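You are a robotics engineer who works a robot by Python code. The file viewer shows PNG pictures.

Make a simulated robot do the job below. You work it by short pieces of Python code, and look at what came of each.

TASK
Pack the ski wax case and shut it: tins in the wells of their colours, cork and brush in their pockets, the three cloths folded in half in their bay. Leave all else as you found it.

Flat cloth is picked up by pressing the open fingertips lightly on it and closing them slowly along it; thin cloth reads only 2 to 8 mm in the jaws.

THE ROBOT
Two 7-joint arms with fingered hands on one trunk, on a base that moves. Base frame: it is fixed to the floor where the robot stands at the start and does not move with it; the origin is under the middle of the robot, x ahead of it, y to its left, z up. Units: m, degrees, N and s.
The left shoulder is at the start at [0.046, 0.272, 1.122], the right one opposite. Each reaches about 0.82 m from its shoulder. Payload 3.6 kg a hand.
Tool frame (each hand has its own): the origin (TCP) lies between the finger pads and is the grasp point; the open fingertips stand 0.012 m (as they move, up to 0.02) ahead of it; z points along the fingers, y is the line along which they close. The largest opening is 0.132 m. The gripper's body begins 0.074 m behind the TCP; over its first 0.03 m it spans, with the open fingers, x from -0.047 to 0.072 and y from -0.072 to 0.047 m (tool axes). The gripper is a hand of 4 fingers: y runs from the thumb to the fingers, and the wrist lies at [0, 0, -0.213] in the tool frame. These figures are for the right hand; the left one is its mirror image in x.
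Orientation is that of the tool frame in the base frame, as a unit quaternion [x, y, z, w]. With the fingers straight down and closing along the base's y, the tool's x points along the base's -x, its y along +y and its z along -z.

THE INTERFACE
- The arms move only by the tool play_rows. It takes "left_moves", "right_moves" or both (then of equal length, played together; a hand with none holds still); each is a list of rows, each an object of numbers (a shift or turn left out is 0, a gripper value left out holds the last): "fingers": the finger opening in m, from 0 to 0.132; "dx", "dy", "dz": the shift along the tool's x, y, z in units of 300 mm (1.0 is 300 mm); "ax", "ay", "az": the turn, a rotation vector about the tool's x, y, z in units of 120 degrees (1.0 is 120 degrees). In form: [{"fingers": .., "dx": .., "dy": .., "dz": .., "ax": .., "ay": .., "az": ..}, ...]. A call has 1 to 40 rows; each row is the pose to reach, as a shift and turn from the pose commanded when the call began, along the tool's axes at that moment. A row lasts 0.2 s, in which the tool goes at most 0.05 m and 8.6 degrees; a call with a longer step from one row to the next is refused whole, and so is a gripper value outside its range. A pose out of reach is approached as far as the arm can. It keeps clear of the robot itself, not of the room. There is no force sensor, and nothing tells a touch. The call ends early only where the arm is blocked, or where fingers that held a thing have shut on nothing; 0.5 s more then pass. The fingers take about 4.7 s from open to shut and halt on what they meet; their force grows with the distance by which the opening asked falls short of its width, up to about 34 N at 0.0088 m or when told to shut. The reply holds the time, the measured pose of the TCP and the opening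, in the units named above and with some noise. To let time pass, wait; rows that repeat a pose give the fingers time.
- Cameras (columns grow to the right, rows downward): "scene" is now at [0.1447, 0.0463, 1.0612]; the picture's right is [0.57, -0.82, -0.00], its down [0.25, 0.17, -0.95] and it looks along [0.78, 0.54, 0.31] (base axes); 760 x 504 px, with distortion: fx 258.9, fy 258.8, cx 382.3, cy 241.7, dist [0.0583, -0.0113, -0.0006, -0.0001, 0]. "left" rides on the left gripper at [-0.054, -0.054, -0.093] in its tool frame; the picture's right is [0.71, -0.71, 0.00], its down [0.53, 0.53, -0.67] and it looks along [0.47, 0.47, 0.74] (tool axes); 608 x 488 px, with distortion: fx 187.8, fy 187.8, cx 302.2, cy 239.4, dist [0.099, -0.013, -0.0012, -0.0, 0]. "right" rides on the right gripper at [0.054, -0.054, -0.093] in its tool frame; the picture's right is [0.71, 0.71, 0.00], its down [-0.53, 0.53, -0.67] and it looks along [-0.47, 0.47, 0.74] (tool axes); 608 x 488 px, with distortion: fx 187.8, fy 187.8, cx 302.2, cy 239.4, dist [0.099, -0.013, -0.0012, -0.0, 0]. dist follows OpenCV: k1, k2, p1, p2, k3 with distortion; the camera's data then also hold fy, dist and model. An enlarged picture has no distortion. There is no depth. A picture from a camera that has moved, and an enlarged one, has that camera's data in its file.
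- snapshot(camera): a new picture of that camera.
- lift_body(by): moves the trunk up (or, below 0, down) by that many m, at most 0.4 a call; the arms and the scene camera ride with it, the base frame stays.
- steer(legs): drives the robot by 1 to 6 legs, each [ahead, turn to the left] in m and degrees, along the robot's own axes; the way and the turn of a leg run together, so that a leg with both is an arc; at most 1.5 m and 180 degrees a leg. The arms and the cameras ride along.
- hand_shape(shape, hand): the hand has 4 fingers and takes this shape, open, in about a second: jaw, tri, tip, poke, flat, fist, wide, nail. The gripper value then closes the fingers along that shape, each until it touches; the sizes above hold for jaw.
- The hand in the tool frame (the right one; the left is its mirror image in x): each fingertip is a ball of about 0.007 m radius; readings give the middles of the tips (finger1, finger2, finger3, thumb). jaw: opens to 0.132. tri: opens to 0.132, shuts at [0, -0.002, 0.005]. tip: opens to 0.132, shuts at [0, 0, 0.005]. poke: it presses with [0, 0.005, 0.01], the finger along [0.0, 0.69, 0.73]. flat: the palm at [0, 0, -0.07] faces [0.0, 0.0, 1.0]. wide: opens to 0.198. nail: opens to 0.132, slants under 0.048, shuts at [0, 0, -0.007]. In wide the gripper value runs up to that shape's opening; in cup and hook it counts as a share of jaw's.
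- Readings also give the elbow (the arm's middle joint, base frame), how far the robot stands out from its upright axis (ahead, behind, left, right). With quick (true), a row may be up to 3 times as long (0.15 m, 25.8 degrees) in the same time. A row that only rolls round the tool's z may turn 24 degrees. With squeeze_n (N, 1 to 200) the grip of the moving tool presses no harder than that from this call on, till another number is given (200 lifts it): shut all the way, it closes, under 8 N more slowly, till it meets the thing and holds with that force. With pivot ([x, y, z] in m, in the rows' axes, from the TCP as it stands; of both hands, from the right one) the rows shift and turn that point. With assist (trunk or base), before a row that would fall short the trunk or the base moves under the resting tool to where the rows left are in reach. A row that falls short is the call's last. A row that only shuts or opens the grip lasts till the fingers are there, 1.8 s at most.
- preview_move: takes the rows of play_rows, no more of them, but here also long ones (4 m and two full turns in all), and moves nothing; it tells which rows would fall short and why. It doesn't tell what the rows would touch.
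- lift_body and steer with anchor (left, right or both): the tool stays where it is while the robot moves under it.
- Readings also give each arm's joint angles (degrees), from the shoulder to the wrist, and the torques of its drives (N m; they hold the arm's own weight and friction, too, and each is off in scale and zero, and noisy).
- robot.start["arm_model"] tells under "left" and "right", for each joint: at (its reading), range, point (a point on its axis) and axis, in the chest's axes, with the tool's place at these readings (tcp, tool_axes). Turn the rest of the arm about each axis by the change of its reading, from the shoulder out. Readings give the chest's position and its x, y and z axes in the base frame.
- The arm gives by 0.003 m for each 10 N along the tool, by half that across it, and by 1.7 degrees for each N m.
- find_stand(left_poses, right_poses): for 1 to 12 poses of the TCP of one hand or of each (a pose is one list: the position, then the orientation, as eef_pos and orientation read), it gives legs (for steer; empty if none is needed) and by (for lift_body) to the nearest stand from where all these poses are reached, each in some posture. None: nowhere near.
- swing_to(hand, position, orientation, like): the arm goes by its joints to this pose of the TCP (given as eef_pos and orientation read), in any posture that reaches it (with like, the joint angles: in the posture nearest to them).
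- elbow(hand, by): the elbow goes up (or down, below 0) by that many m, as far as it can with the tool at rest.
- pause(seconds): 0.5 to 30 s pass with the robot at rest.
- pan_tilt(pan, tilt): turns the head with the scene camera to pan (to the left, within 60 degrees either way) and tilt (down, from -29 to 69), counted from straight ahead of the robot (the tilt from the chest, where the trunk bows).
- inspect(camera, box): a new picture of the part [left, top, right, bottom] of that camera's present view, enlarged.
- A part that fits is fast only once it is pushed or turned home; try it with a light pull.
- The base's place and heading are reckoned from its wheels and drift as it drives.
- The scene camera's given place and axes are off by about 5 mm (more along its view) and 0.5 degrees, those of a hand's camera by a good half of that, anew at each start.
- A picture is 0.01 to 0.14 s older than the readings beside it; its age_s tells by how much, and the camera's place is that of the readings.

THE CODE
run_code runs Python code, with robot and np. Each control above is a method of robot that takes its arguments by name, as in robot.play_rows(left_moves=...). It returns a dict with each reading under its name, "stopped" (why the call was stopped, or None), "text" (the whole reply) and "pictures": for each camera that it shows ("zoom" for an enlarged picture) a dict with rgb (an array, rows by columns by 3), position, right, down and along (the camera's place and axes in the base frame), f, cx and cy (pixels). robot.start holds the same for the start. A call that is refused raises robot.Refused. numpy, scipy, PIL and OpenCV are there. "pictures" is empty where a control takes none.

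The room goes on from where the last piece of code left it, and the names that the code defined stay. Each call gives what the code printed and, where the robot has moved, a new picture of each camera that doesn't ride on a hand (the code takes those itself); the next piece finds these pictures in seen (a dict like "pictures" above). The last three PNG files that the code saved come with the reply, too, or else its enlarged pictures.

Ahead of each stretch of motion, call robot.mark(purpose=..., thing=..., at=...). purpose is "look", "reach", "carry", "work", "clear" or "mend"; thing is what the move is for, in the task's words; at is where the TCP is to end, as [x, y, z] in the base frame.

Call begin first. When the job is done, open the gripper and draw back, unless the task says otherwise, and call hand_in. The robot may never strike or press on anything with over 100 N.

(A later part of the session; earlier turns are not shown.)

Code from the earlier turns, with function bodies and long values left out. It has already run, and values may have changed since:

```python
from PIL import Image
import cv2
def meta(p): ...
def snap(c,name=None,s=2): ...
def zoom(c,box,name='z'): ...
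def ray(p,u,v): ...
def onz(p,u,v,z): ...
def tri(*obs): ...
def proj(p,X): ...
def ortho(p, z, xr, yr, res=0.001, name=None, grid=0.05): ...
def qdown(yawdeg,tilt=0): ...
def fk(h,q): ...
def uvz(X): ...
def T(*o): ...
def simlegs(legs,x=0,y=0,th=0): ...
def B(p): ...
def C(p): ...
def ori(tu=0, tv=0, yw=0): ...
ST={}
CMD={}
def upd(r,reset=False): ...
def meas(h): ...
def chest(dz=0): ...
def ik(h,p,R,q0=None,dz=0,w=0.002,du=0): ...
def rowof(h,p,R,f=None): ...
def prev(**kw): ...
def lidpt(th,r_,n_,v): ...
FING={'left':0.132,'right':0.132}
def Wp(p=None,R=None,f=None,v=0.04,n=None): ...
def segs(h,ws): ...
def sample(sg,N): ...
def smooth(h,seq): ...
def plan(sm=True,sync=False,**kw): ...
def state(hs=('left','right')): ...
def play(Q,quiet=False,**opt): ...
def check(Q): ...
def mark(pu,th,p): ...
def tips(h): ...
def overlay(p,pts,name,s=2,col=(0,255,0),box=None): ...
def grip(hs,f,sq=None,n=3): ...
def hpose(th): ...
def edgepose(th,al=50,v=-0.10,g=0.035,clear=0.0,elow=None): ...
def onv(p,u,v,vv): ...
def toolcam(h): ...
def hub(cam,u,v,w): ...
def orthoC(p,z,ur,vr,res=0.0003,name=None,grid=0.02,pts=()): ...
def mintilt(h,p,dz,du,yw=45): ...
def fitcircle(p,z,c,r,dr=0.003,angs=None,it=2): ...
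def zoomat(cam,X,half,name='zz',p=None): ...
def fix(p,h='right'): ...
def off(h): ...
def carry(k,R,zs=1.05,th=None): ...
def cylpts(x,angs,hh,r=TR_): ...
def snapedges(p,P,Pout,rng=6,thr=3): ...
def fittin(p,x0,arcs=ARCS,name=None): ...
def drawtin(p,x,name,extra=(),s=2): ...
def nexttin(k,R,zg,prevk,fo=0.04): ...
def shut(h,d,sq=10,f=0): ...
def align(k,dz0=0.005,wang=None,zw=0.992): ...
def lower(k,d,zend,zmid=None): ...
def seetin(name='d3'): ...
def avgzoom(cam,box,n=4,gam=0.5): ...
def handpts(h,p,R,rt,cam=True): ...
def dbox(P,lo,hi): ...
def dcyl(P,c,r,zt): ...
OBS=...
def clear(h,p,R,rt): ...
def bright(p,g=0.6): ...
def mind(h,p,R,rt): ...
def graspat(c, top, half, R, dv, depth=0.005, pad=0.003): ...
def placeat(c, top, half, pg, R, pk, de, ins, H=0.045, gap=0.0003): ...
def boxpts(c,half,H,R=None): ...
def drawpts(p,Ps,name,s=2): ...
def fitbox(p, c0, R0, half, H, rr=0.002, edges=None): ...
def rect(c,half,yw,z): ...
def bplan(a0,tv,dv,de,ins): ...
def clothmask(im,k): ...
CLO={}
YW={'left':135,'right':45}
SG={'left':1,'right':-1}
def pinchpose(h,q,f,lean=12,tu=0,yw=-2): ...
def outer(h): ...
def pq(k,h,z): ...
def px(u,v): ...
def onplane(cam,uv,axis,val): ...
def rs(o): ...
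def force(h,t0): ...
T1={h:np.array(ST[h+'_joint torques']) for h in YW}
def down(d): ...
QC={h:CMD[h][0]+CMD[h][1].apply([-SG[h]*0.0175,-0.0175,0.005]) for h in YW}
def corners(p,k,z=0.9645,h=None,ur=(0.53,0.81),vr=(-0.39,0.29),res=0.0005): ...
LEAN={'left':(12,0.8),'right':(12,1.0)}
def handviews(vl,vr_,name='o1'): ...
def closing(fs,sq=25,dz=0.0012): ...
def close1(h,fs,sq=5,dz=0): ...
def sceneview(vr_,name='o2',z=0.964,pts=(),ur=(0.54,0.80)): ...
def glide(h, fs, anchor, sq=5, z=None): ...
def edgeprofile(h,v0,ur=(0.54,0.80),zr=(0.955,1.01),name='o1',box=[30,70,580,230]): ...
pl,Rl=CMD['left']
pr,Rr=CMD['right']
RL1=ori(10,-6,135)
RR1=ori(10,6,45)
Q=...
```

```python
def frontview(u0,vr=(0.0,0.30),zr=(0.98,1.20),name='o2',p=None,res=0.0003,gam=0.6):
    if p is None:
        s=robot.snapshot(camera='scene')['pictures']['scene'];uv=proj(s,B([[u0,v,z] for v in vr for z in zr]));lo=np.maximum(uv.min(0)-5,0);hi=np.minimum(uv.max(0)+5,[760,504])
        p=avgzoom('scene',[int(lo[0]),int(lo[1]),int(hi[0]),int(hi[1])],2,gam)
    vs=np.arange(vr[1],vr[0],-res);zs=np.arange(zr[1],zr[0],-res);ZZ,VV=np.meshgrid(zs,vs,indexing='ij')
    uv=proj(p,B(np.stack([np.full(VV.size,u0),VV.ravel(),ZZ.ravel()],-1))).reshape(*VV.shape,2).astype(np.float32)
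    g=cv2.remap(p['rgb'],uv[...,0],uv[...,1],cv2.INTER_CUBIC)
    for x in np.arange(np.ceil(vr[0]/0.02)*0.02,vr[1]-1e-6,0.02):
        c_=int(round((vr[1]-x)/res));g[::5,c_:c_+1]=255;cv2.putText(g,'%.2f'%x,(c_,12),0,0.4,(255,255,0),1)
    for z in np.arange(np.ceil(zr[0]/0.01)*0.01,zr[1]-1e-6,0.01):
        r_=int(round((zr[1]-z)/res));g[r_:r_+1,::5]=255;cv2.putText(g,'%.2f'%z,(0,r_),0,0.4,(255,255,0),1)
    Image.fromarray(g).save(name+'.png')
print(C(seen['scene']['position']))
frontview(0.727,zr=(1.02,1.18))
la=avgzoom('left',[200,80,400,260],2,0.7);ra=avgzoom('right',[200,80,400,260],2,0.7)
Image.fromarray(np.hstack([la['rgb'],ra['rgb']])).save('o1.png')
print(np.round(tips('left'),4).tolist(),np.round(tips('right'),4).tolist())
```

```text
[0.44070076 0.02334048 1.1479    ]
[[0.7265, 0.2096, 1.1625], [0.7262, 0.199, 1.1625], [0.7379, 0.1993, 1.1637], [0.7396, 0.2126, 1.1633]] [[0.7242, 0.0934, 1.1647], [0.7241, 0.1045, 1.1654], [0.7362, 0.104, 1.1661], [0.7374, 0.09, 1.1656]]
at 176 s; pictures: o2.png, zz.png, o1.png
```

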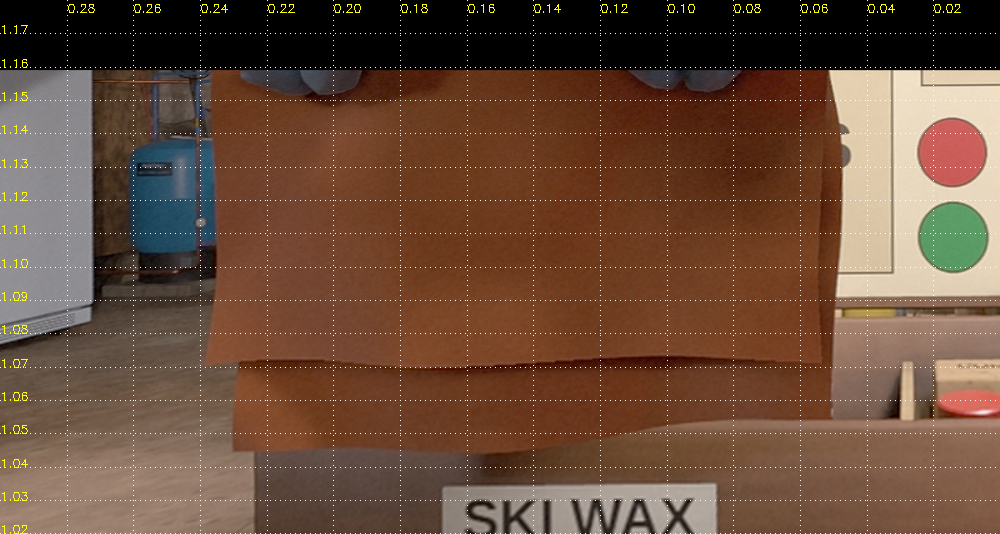

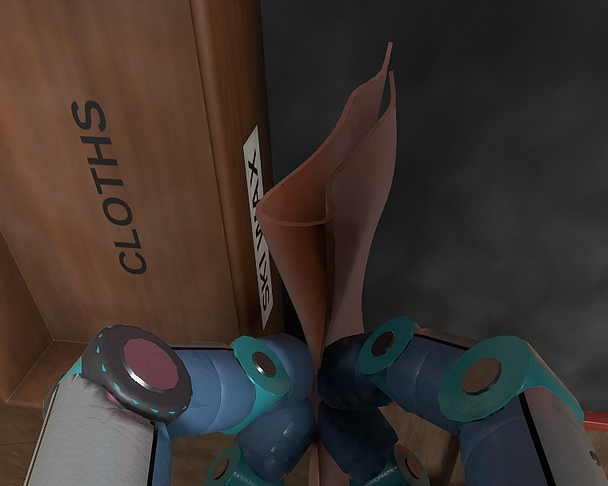

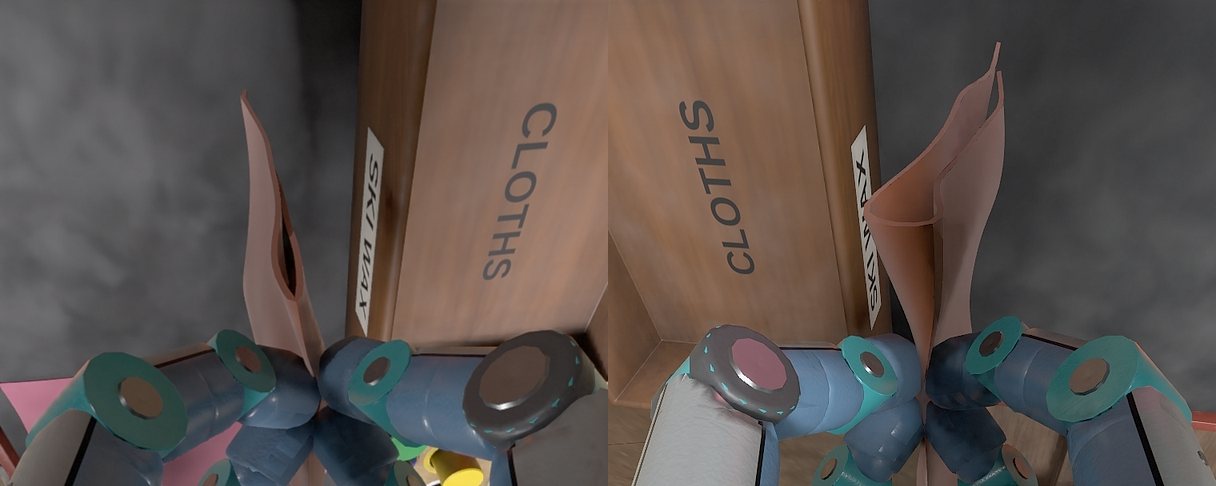

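```python
print(OBS)
for u,z in [(0.82,1.09),(0.82,1.06),(0.86,1.02),(0.905,0.99),(0.915,0.99)]:
    for tu,tv in [(10,6),(14,8),(18,8),(18,12),(22,10),(24,13)]:
        o=ik('right',np.array([u,0.096,z]),ori(tu,tv,45),ST['right_joint angles'])
        print(u,z,tu,tv,np.round(o[0]).tolist() if isinstance(o,tuple) else o, [np.round(x,4) for x in o[1:]] if isinstance(o,tuple) else '')
```

```text
{'right': ((0.793, -0.1455, 0.96), (0.98, -0.1375, 1.0355)), 'front': ((0.789, -0.1455, 0.96), (0.801, 0.267, 1.0355)), 'back': ((0.9703, -0.1455, 0.96), (0.98, 0.267, 1.0355)), 'left': ((0.789, 0.259, 0.96), (0.98, 0.267, 1.0355)), 'div': ((0.8, 0.031, 0.96), (0.97, 0.035, 1.016)), 'insert': ((0.8, -0.138, 0.96), (0.97, 0.031, 0.992)), 'lid': ((0.985, -0.1455, 1.03), (1.02, 0.267, 1.225)), 'cork': ((0.923, -0.035, 0.96), (0.958, 0.0225, 1.015))}
0.82 1.09 10 6 [105.0, 9.0, -94.0, 51.0, -72.0, 69.0, 106.0] [np.float64(0.0), np.float64(0.0)]
0.82 1.09 14 8 [105.0, 12.0, -96.0, 59.0, -76.0, 63.0, 112.0] [np.float64(0.0), np.float64(0.0)]
0.82 1.09 18 8 [107.0, 13.0, -98.0, 64.0, -80.0, 60.0, 117.0] [np.float64(0.0), np.float64(0.0)]
0.82 1.09 18 12 [106.0, 16.0, -97.0, 68.0, -81.0, 56.0, 118.0] [np.float64(0.0), np.float64(0.0)]
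0.82 1.09 22 10 [107.0, 16.0, -99.0, 70.0, -85.0, 55.0, 124.0] [np.float64(0.0), np.float64(0.0)]
0.82 1.09 24 13 [107.0, 18.0, -99.0, 75.0, -89.0, 51.0, 128.0] [np.float64(0.0), np.float64(0.0)]
0.82 1.06 10 6 [102.0, 7.0, -96.0, 51.0, -74.0, 66.0, 106.0] [np.float64(0.0), np.float64(0.0)]
0.82 1.06 14 8 [103.0, 11.0, -97.0, 59.0, -77.0, 61.0, 112.0] [np.float64(0.0), np.float64(0.0)]
0.82 1.06 18 8 [104.0, 12.0, -99.0, 64.0, -82.0, 57.0, 118.0] [np.float64(0.0), np.float64(0.0)]
0.82 1.06 18 12 [103.0, 15.0, -98.0, 67.0, -83.0, 54.0, 119.0] [np.float64(0.0), np.float64(0.0)]
0.82 1.06 22 10 [105.0, 14.0, -101.0, 70.0, -87.0, 53.0, 125.0] [np.float64(0.0), np.float64(0.0)]
0.82 1.06 24 13 [104.0, 16.0, -101.0, 74.0, -92.0, 49.0, 130.0] [np.float64(0.0), np.float64(0.0)]
0.86 1.02 10 6 [95.0, -10.0, -93.0, 11.0, -73.0, 71.0, 84.0] [np.float64(0.1), np.float64(0.0)]
0.86 1.02 14 8 [96.0, 1.0, -97.0, 37.0, -76.0, 61.0, 99.0] [np.float64(0.0), np.float64(0.0)]
0.86 1.02 18 8 [98.0, 4.0, -99.0, 45.0, -80.0, 57.0, 106.0] [np.float64(0.0), np.float64(0.0)]
0.86 1.02 18 12 [97.0, 8.0, -99.0, 50.0, -80.0, 53.0, 107.0] [np.float64(0.0), np.float64(0.0)]
0.86 1.02 22 10 [99.0, 8.0, -102.0, 54.0, -85.0, 51.0, 114.0] [np.float64(0.0), np.float64(0.0)]
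0.86 1.02 24 13 [99.0, 10.0, -102.0, 59.0, -88.0, 46.0, 119.0] [np.float64(0.0), np.float64(0.0)]
0.905 0.99 10 6 [91.0, -9.0, -91.0, 11.0, -77.0, 65.0, 82.0] [np.float64(29.2), np.float64(3.6)]
0.905 0.99 14 8 [90.0, -9.0, -91.0, 11.0, -78.0, 61.0, 82.0] [np.float64(18.8), np.float64(2.3)]
0.905 0.99 18 8 [90.0, -10.0, -91.0, 11.0, -81.0, 59.0, 84.0] [np.float64(10.9), np.float64(1.3)]
0.905 0.99 18 12 [90.0, -9.0, -90.0, 11.0, -78.0, 57.0, 82.0] [np.float64(6.1), np.float64(0.7)]
0.905 0.99 22 10 [90.0, -10.0, -90.0, 11.0, -83.0, 55.0, 85.0] [np.float64(0.7), np.float64(0.1)]
0.905 0.99 24 13 [91.0, -1.0, -99.0, 31.0, -81.0, 48.0, 97.0] [np.float64(0.0), np.float64(0.0)]
0.915 0.99 10 6 [91.0, -9.0, -91.0, 11.0, -77.0, 64.0, 82.0] [np.float64(35.2), np.float64(4.3)]
0.915 0.99 14 8 [90.0, -9.0, -92.0, 11.0, -77.0, 61.0, 82.0] [np.float64(24.9), np.float64(3.0)]
0.915 0.99 18 8 [90.0, -10.0, -91.0, 11.0, -81.0, 58.0, 84.0] [np.float64(17.1), np.float64(2.0)]
0.915 0.99 18 12 [89.0, -9.0, -90.0, 11.0, -77.0, 56.0, 81.0] [np.float64(12.4), np.float64(1.4)]
0.915 0.99 22 10 [89.0, -10.0, -91.0, 11.0, -83.0, 54.0, 85.0] [np.float64(7.0), np.float64(0.8)]
0.915 0.99 24 13 [90.0, -7.0, -97.0, 16.0, -77.0, 50.0, 87.0] [np.float64(0.0), np.float64(0.0)]
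at 176 s; pictures: none, as the robot has not moved
```

```python
def lowz(h,p,R,rt):
    P,rad=handpts(h,np.array(p),R,rt);return round((P[:,2]-rad).min(),4)
for p,R in [([0.815,0.096,1.09],ori(14,8,45)),([0.815,0.096,1.06],ori(16,8,45)),([0.85,0.096,1.03],ori(20,10,45)),([0.88,0.096,1.005],ori(22,12,45)),([0.905,0.096,0.99],ori(24,13,45))]:
    print('R',p,clear('right',p,R,0.008),lowz('right',p,R,0.008),clear('right',p,R,0.02),lowz('right',p,R,0.02))
for p,R in [([0.817,0.207,1.09],ori(14,-6,135)),([0.817,0.207,1.06],ori(16,-6,135)),([0.852,0.207,1.03],ori(20,-5,135)),([0.882,0.207,1.005],ori(22,-3,135)),([0.907,0.207,0.99],ori(24,-2,135)),([0.907,0.207,0.99],ori(20,-6,135)),([0.907,0.207,0.99],ori(20,0,135))]:
    print('L',p,clear('left',p,R,0.008),lowz('left',p,R,0.008),clear('left',p,R,0.02),lowz('left',p,R,0.02),ik('left',p,R))
```

```text
R [0.815, 0.096, 1.09] {} 1.0761 {} 1.0728
R [0.815, 0.096, 1.06] {} 1.0459 {'front': np.float64(7.1)} 1.0424
R [0.85, 0.096, 1.03] {'front': np.float64(8.2)} 1.0155 {'front': np.float64(2.7)} 1.0112
R [0.88, 0.096, 1.005] {} 0.9902 {'div': np.float64(11.1)} 0.9853
R [0.905, 0.096, 0.99] {} 0.975 {'div': np.float64(9.4)} 0.9698
L [0.817, 0.207, 1.09] {} 1.0762 {} 1.0733 (array([ 97.,  53., -95.,  94., -84.,  61., 104.]), np.float64(0.0), np.float64(0.0))
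L [0.817, 0.207, 1.06] {} 1.0461 {'front': np.float64(7.9)} 1.0429 (array([ 95.,  53., -97.,  96., -90.,  57., 108.]), np.float64(0.0), np.float64(0.0))
L [0.852, 0.207, 1.03] {'front': np.float64(11.0)} 1.0159 {'front': np.float64(5.6), 'left': np.float64(11.6)} 1.0123 (array([ 92.,  48., -99.,  89., -95.,  53., 108.]), np.float64(0.0), np.float64(0.0))
L [0.882, 0.207, 1.005] {'left': np.float64(11.0)} 0.991 {'left': np.float64(5.4)} 0.9874 (array([  90.,   43., -100.,   80.,  -97.,   51.,  106.]), np.float64(0.0), np.float64(0.0))
L [0.907, 0.207, 0.99] {'left': np.float64(11.2)} 0.9759 {'left': np.float64(6.0)} 0.9722 (array([  88.,   39., -101.,   72.,  -98.,   49.,  104.]), np.float64(0.0), np.float64(0.0))
L [0.907, 0.207, 0.99] {'left': np.float64(8.3)} 0.9758 {'left': np.float64(2.5)} 0.9721 (array([ 87.,  39., -98.,  68., -89.,  50.,  94.]), np.float64(0.0), np.float64(0.0))
L [0.907, 0.207, 0.99] {} 0.9764 {'left': np.float64(7.2)} 0.9735 (array([  89.,   36., -101.,   67.,  -92.,   53.,   98.]), np.float64(0.0), np.float64(0.0))
at 176 s; pictures: none, as the robot has not moved
```

```python
def two(ws,vl,vr,du=0.002,dz=-0.002,sm=True):
    # ws: (u,z,tu,lean_left,lean_right,speed)
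    return plan(sm=sm,sync=True,left=[Wp([u+du,vl,z+dz],ori(tu,-a,135),v=s) for u,z,tu,a,b,s in ws],right=[Wp([u,vr,z],ori(tu,b,45),v=s) for u,z,tu,a,b,s in ws])
def both(name='o1',box=[180,60,420,280]):
    la=avgzoom('left',box,2,0.7);ra=avgzoom('right',box,2,0.7);Image.fromarray(np.hstack([la['rgb'],ra['rgb']])).save(name+'.png');return la,ra
Q=two([(0.812,1.166,13,6,7,0.025),(0.814,1.092,14,6,8,0.016),(0.822,1.080,15,6,8,0.008)],0.2065,0.096)
if check(Q):
    mark('carry','orange cloth',[0.822,0.15,1.08]);r=play(Q,squeeze_n=9);both();
```

```text
preview(12): every row is in reach
left at [0.8234 0.2049 1.0788] err mm [-0.6 -1.6  0.8] deg 0.4 open 0.015 q [96.6, 52.6, -95.8, 93.2, -85.4, 60.0, 104.4]
right at [0.8218 0.0977 1.0803] err mm [-0.2  1.7  0.3] deg 0.6 open 0.0154 q [104.8, 11.7, -95.9, 59.4, -77.0, 62.4, 112.1]
at 180 s; pictures: scene, zz.png, o1.png
```

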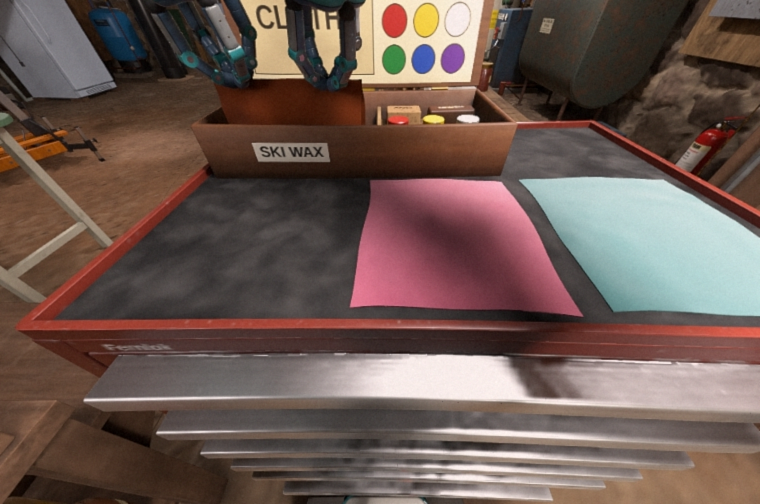

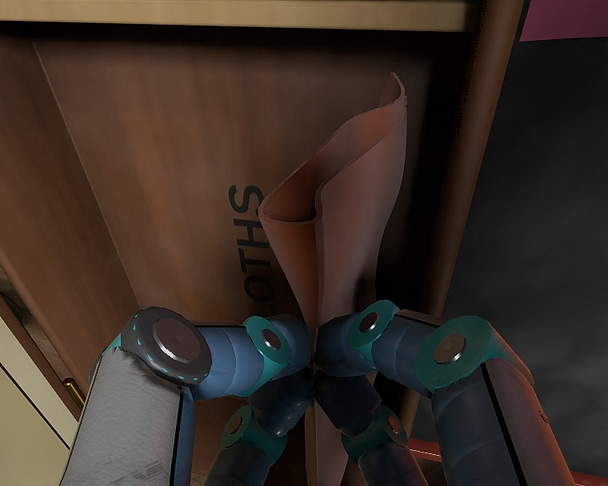

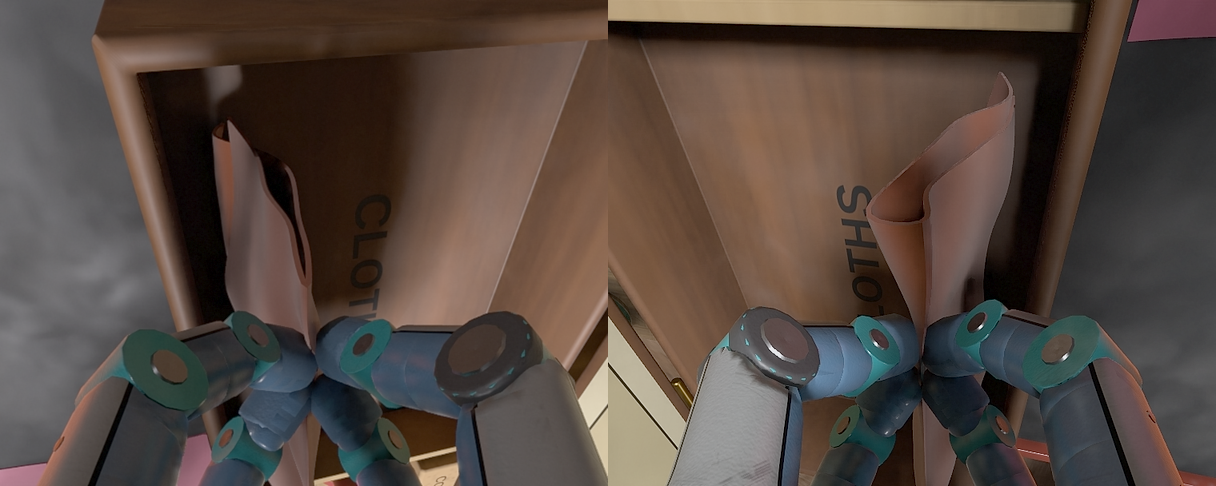

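```python
state()
la=avgzoom('left',[235,95,315,175],3,0.5);ra=avgzoom('right',[295,75,375,155],3,0.5)
Image.fromarray(np.hstack([la['rgb'],ra['rgb']])).save('o1.png')
print(la['rgb'].shape,C(la['position']),C(ra['position']))
```

```text
left at [0.8234 0.2049 1.0788] err mm [-0.6 -1.6  0.8] deg 0.4 open 0.015 q [96.6, 52.6, -95.8, 93.2, -85.4, 60.0, 104.4]
right at [0.8218 0.0977 1.0803] err mm [-0.2  1.7  0.3] deg 0.6 open 0.0154 q [104.8, 11.7, -95.9, 59.4, -77.0, 62.4, 112.1]
(486, 608, 3) [0.80175401 0.28984308 1.159     ] [0.79904413 0.00916578 1.1575    ]
at 180 s; pictures: zz.png, o1.png
```

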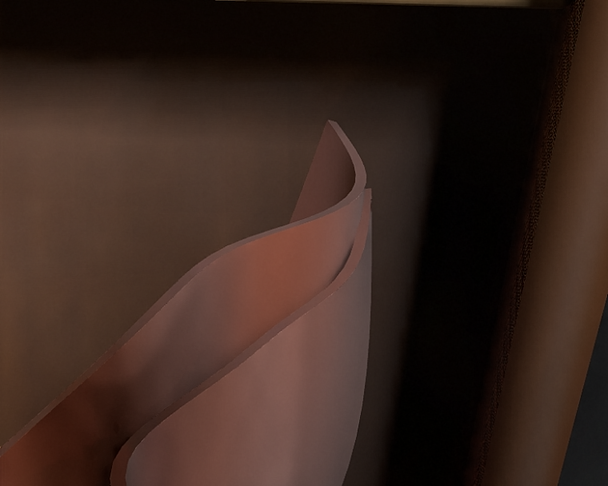

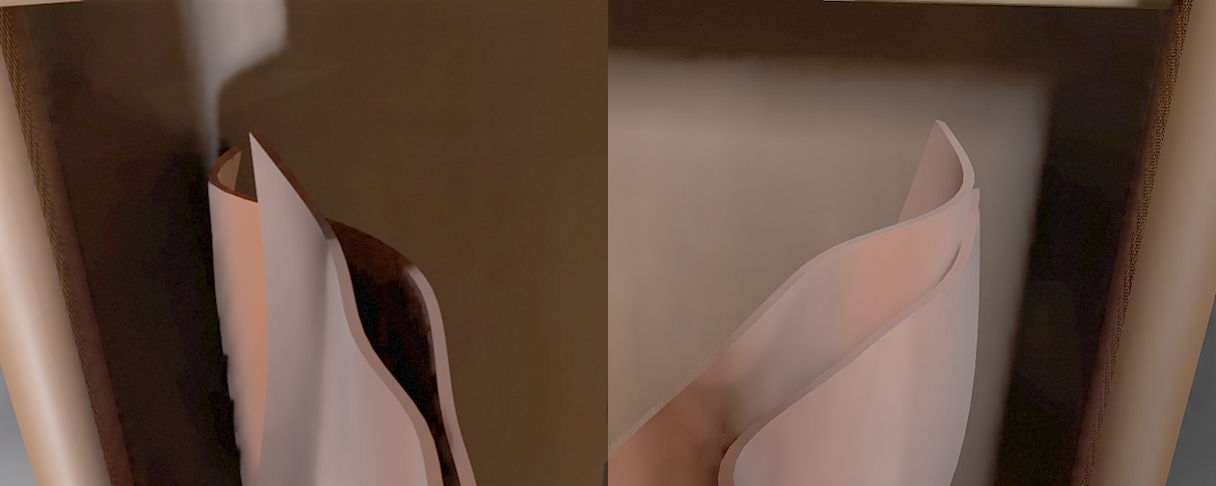

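```python
def sideprof(h,v0,ur=(0.79,0.97),zr=(0.96,1.10),res=0.0003,gam=0.5):
    s=fix(robot.snapshot(camera=h)['pictures'][h],h)
    uv=proj(s,B([[u,v0,z] for u in np.linspace(*ur,5) for z in np.linspace(*zr,5)]));lo=np.maximum(uv.min(0)-4,0);hi=np.minimum(uv.max(0)+4,[608,488])
    p=fix(avgzoom(h,[int(lo[0]),int(lo[1]),int(hi[0]),int(hi[1])],2,gam),h)
    us=np.arange(ur[0],ur[1],res);zs=np.arange(zr[1],zr[0],-res);ZZ,UU=np.meshgrid(zs,us,indexing='ij')
    uv=proj(p,B(np.stack([UU.ravel(),np.full(UU.size,v0),ZZ.ravel()],-1))).reshape(*UU.shape,2).astype(np.float32)
    g=cv2.remap(p['rgb'],uv[...,0],uv[...,1],cv2.INTER_CUBIC)
    for x in np.arange(np.ceil(ur[0]/0.02)*0.02,ur[1]-1e-6,0.02):
        c_=int(round((x-ur[0])/res));g[::5,c_:c_+1]=255;cv2.putText(g,'%.2f'%x,(c_,12),0,0.4,(255,255,0),1)
    for z in np.arange(np.ceil(zr[0]/0.01)*0.01,zr[1]-1e-6,0.01):
        r_=int(round((zr[1]-z)/res));g[r_:r_+1,::5]=255;cv2.putText(g,'%.2f'%z,(0,r_),0,0.4,(255,255,0),1)
    return g
a=sideprof('left',0.245,(0.78,0.88),res=0.0002);b=sideprof('right',0.056,(0.78,0.88),res=0.0002)
Image.fromarray(np.hstack([a,b])).save('o2.png')
print(uvz(fix(ra),[330,121],0.971) if False else '')
```

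```text
at 180 s; pictures: zz.png, o2.png
```

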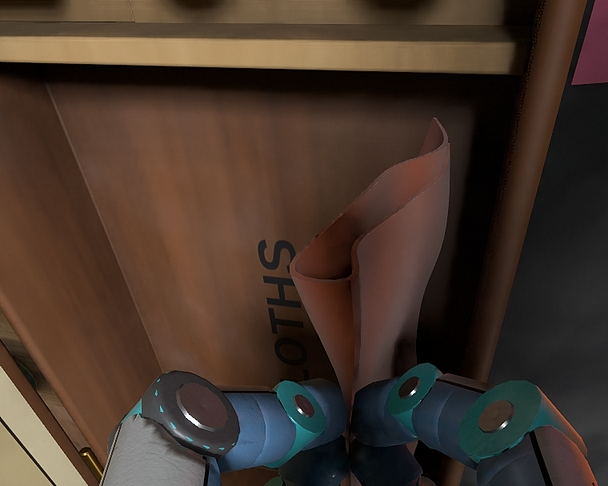

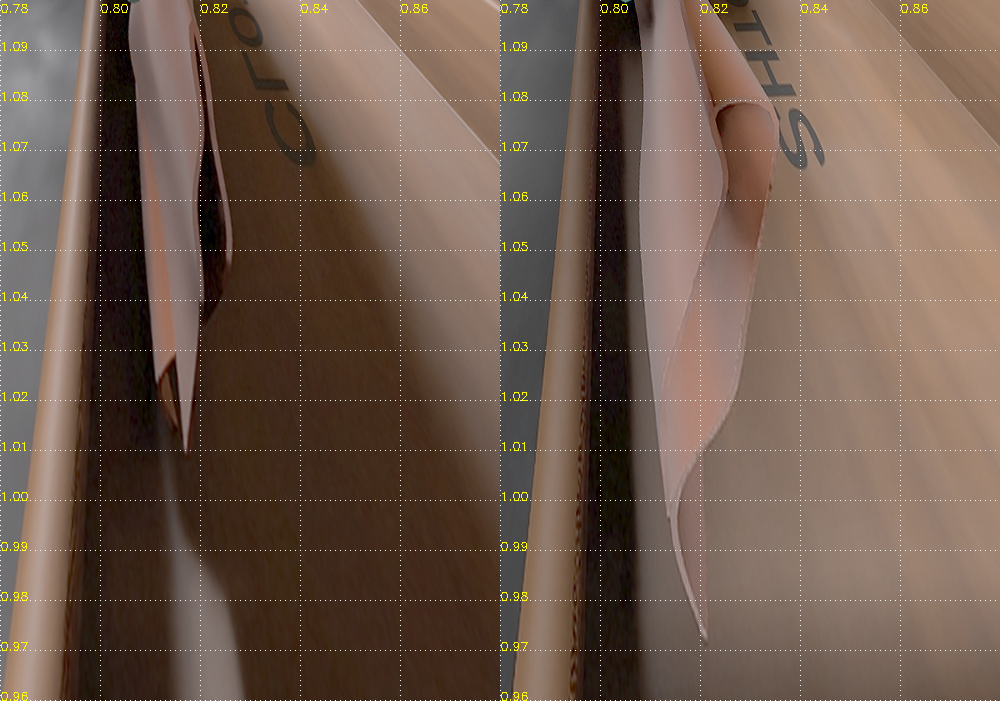

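```python
Q=two([(0.848,1.083,16,6,8,0.010),(0.842,1.072,16,6,8,0.007),(0.829,1.062,16,6,8,0.007)],0.2065,0.096,sm=False)
if check(Q):
    mark('carry','orange cloth',[0.829,0.15,1.062]);r=play(Q,squeeze_n=9)
    a=sideprof('left',0.236,(0.78,0.88),res=0.0002);b=sideprof('right',0.056,(0.78,0.88),res=0.0002)
    Image.fromarray(np.hstack([a,b])).save('o2.png');both();
```

```text
preview(7): every row is in reach
left at [0.8304 0.2049 1.0608] err mm [-0.6 -1.6  0.8] deg 0.2 open 0.015 q [94.8, 51.4, -96.5, 92.2, -88.4, 57.8, 105.6]
right at [0.8292 0.0976 1.0626] err mm [0.2 1.6 0.6] deg 0.5 open 0.0154 q [103.1, 10.4, -97.0, 57.6, -78.4, 60.4, 112.2]
at 182 s; pictures: scene, o2.png, zz.png, o1.png
```

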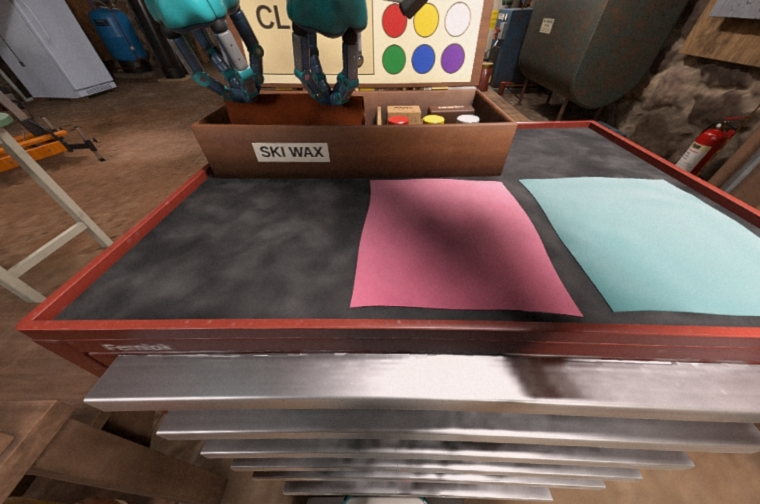

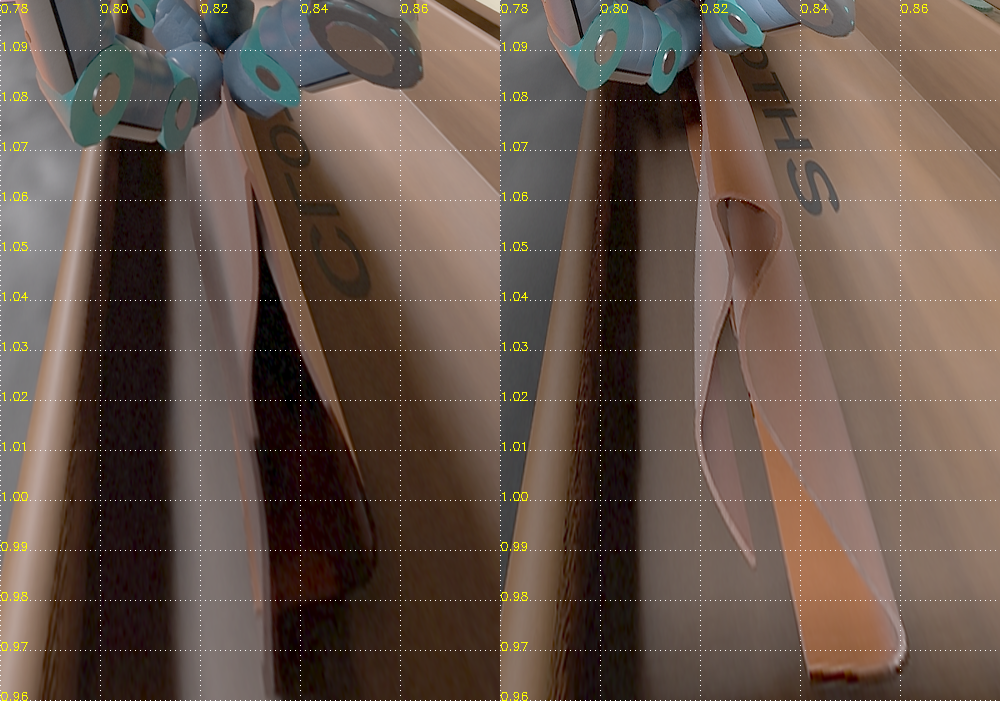

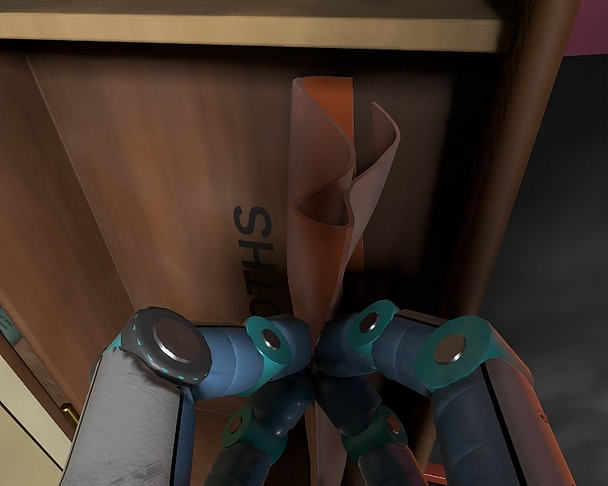

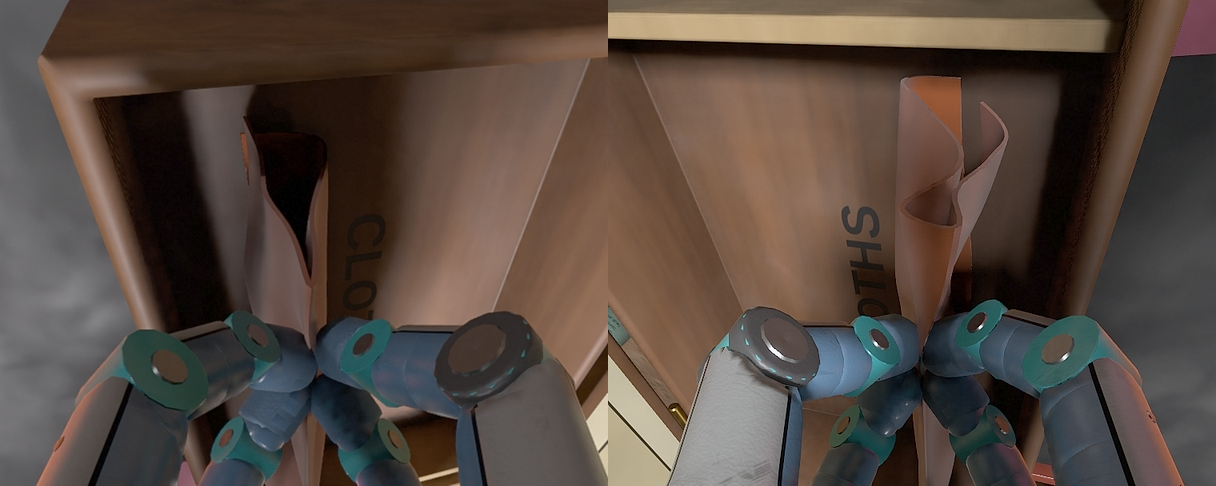

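```python
ws=[(0.856,1.063,18,5,9,0.010),(0.868,1.050,20,4,10,0.010)]
Q=two(ws,0.2065,0.096,sm=False)
if check(Q):
    mark('carry','orange cloth',[0.92,0.15,0.994]);r=play(Q,squeeze_n=9)
    a=sideprof('left',0.24,(0.80,0.92),(0.96,1.08),res=0.0002);b=sideprof('right',0.053,(0.80,0.92),(0.96,1.08),res=0.0002)
    Image.fromarray(np.hstack([a,b])).save('o2.png');both();
for p,R in [([0.922,0.096,0.994],ori(27,14,45))]: print('R',p,clear('right',p,R,0.008),lowz('right',p,R,0.008),clear('right',p,R,0.02),lowz('right',p,R,0.02),ik('right',p,R))
for p,R in [([0.924,0.2065,0.992],ori(24,0,135))]: print('L',p,clear('left',p,R,0.008),lowz('left',p,R,0.008),clear('left',p,R,0.02),lowz('left',p,R,0.02),ik('left',p,R))
```

```text
preview(5): every row is in reach
left at [0.8691 0.2045 1.049 ] err mm [-0.9 -2.   1. ] deg 0.1 open 0.015 q [93.5, 46.6, -97.2, 84.1, -91.9, 56.2, 104.1]
right at [0.8672 0.0981 1.0505] err mm [-0.8  2.1  0.5] deg 0.6 open 0.0154 q [100.1, 7.1, -97.3, 48.2, -80.2, 56.7, 106.5]
R [0.922, 0.096, 0.994] {} 0.9788 {'div': np.float64(9.1)} 0.973 (array([ 90.,  -3., -97.,  25., -82.,  46.,  94.]), np.float64(0.0), np.float64(0.0))
L [0.924, 0.2065, 0.992] {} 0.9781 {'left': np.float64(7.7)} 0.9747 (array([  88.,   35., -100.,   66.,  -96.,   51.,  100.]), np.float64(0.0), np.float64(0.0))
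at 184 s; pictures: scene, o2.png, zz.png, o1.png
```

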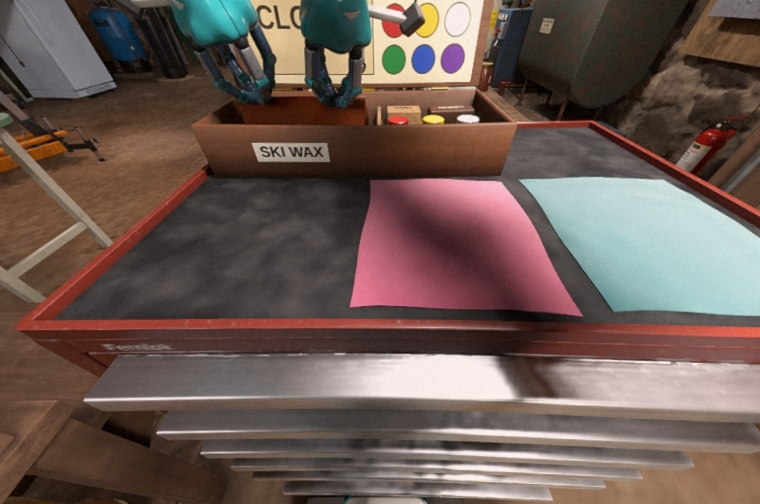

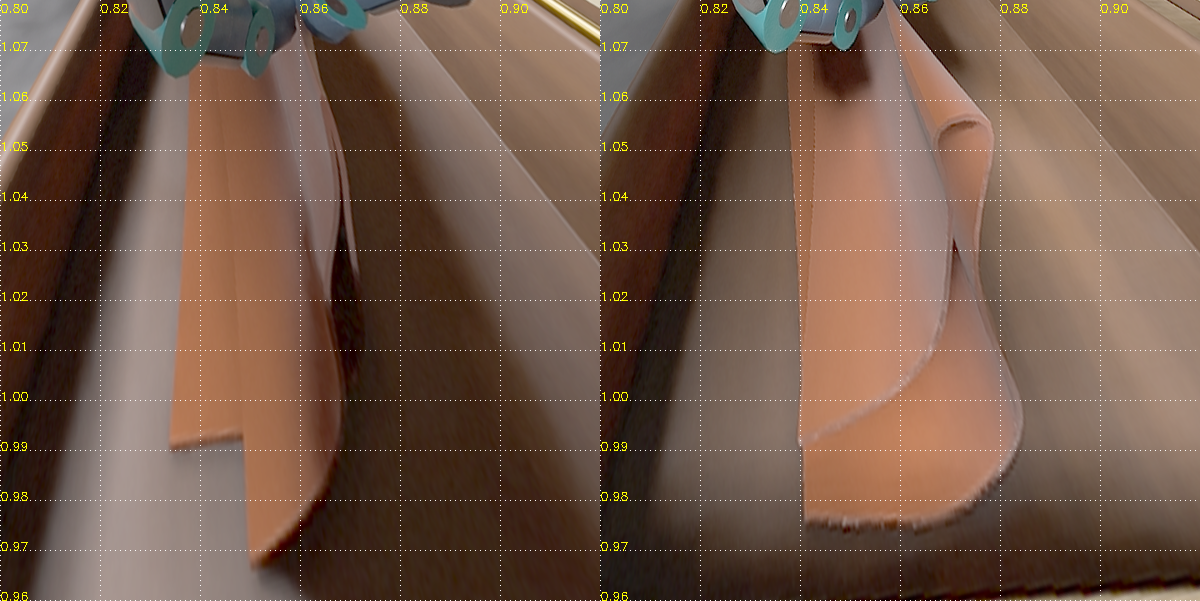

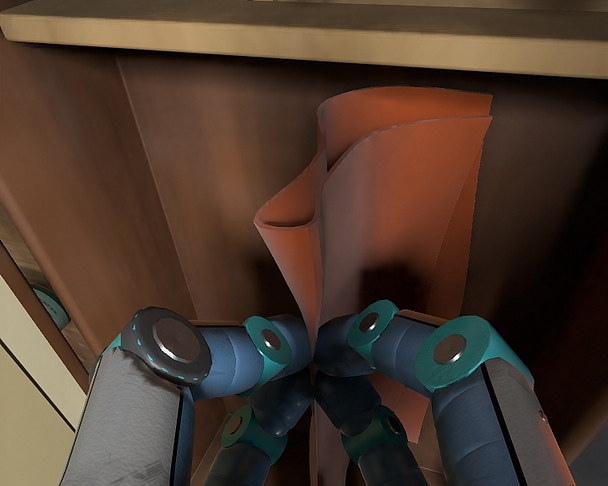

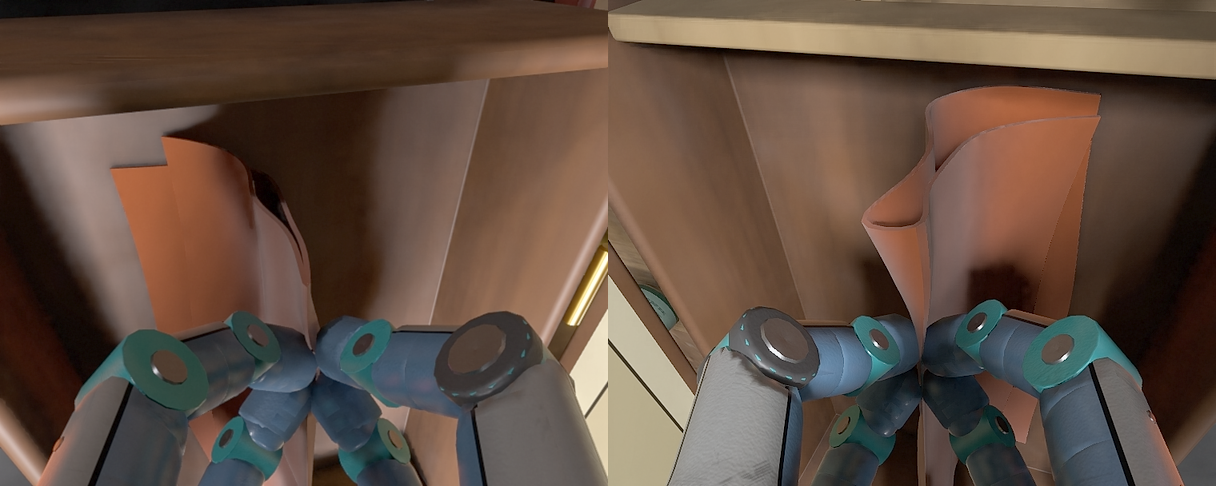

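```python
ws=[(0.892,1.028,23,3,12,0.012),(0.911,1.007,25,1,13,0.012),(0.922,0.995,27,0,14,0.008)]
Q=two(ws,0.2065,0.096)
if check(Q):
    mark('carry','orange cloth',[0.922,0.15,0.995]);r=play(Q,squeeze_n=9)
    both(box=[150,20,470,280]);
```

```text
preview(10): every row is in reach
left at [0.9237 0.2039 0.994 ] err mm [-0.3 -2.6  1. ] deg 0.5 open 0.015 q [89.0, 36.7, -101.5, 69.8, -100.3, 48.8, 105.1]
right at [0.9214 0.0983 0.9949] err mm [-0.6  2.3 -0.1] deg 0.5 open 0.0154 q [90.5, -3.3, -96.8, 24.6, -81.8, 46.7, 93.2]
at 186 s; pictures: scene, zz.png, o1.png
```

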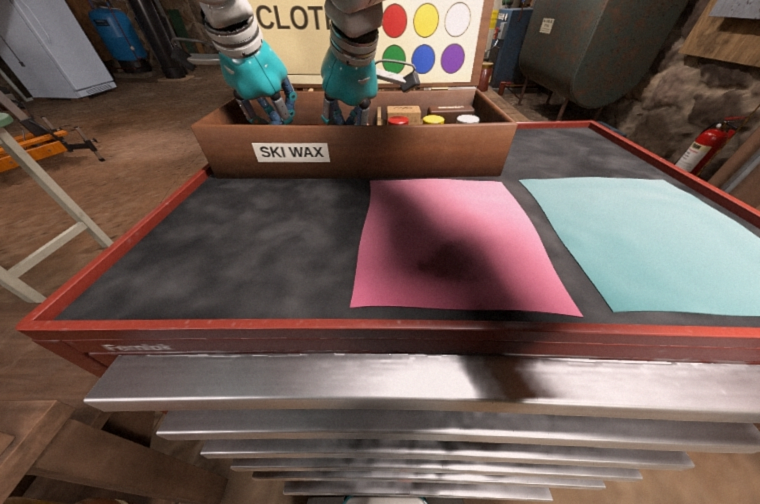

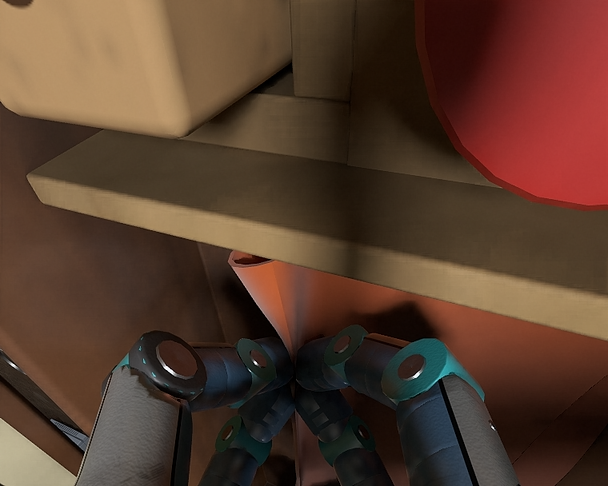

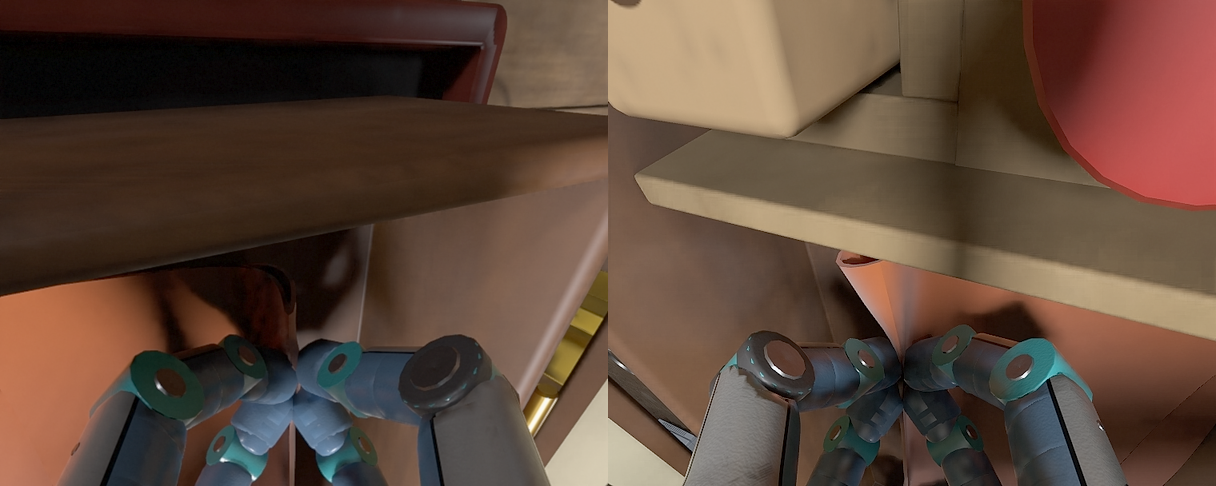

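```python
pl,Rl=CMD['left'];pr,Rr=CMD['right']
Q=plan(sync=True,left=[Wp(pl+[0.002,-0.002,0.002],Rl,0.03,n=4),Wp(pl+[0.004,-0.002,0.03],Rl,0.03,v=0.012),Wp([0.895,0.20,1.09],ori(18,-3,135),0.04,v=0.03)],
 right=[Wp(pr+[0.002,0.002,0.002],Rr,0.03,n=4),Wp(pr+[0.004,0.002,0.03],Rr,0.03,v=0.012),Wp([0.89,0.085,1.09],ori(22,11,45),0.04,v=0.03)])
if check(Q):
    mark('clear','orange cloth',[0.89,0.145,1.09]);r=play(Q)
    la=fix(avgzoom('left',[120,20,500,300],2,0.6),'left');ra=fix(avgzoom('right',[120,20,500,300],2,0.6))
    a=orthoC(la,0.974,(0.78,0.99),(0.02,0.28),0.0004,None,0.02,[]);b=orthoC(ra,0.974,(0.78,0.99),(0.02,0.28),0.0004,None,0.02,[])
    Image.fromarray(np.hstack([a,b])).save('o2.png');Image.fromarray(np.hstack([la['rgb'],ra['rgb']])).save('o1.png')
```

```text
preview(13): every row is in reach
left at [0.8943 0.1996 1.0902] err mm [-0.7 -0.4  0.2] deg 0.4 open 0.0394 q [96.4, 43.0, -94.5, 73.7, -85.0, 62.7, 95.8]
right at [0.8903 0.0863 1.0896] err mm [ 0.3  1.3 -0.4] deg 0.3 open 0.0397 q [99.3, 9.5, -88.6, 46.1, -86.2, 61.1, 103.3]
at 190 s; pictures: scene, zz.png, o2.png, o1.png
```

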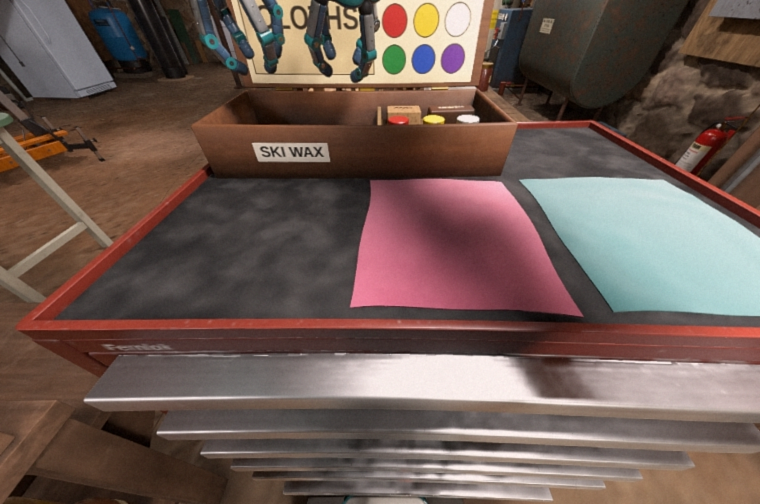

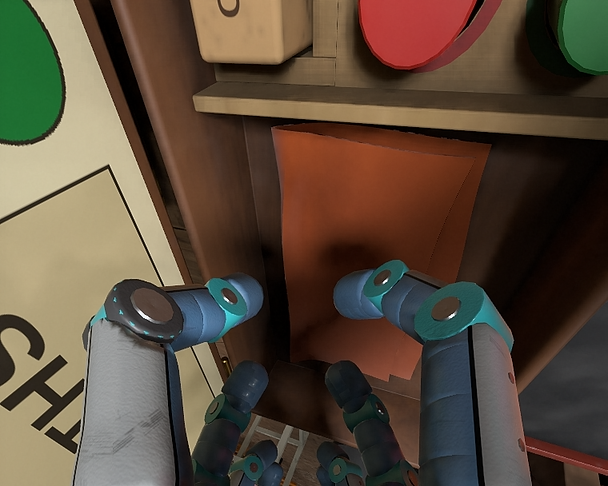

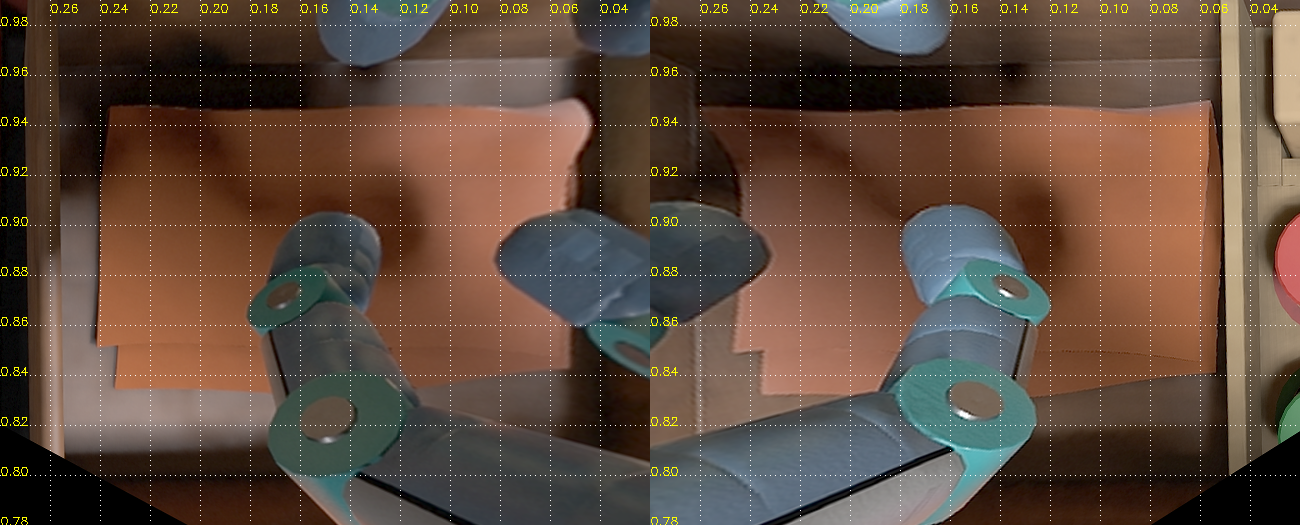

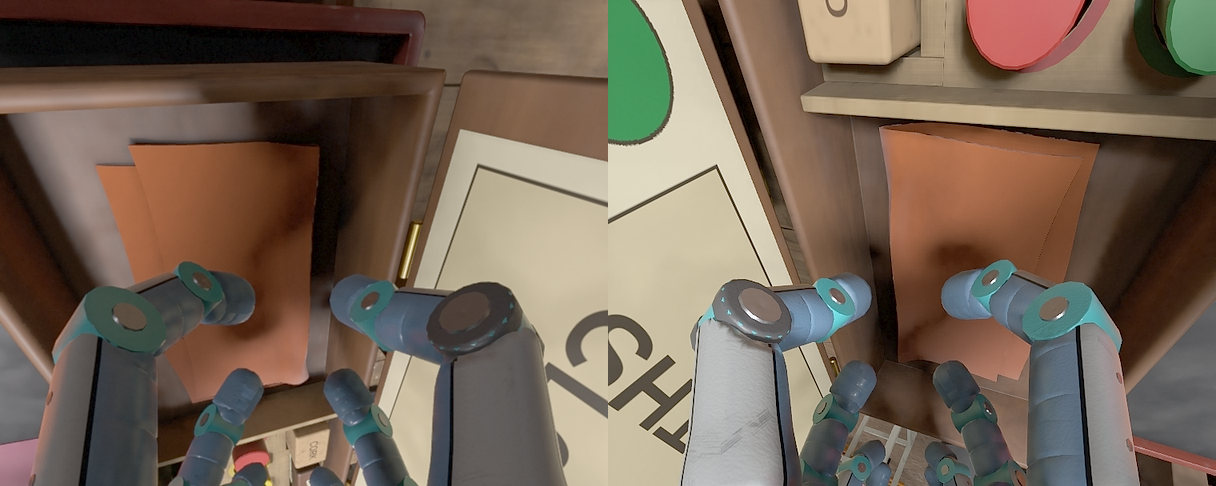

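```python
sceneview((-0.20,0.10),'o2',pts=())
print(CLO); print(T1)
for h in('left','right'): print(force(h,T1[h]))
```

```text
{'orange': {'left': array([0.6738, 0.2552, 0.5676, 0.78  ]), 'right': array([0.6684, 0.065 , 0.5616, 0.7752])}, 'pink': {'left': array([0.6723, 0.0464, 0.5652, 0.7794]), 'right': array([ 0.6672, -0.1456,  0.5598,  0.7746])}, 'teal': {'left': array([ 0.6714, -0.1648,  0.564 ,  0.7788]), 'right': array([ 0.6648, -0.358 ,  0.558 ,  0.7716])}}
{'left': array([12.38,  3.87,  4.25,  0.06, -0.07, -0.25, -0.14]), 'right': array([ 1.311e+01,  4.370e+00,  4.640e+00, -5.200e-01,  6.000e-02,
       -1.000e-02,  0.000e+00])}
[-1.1 -1.2 -5.3]
[-1.4  0.7 -2.1]
at 190 s; pictures: zz.png, o2.png
```

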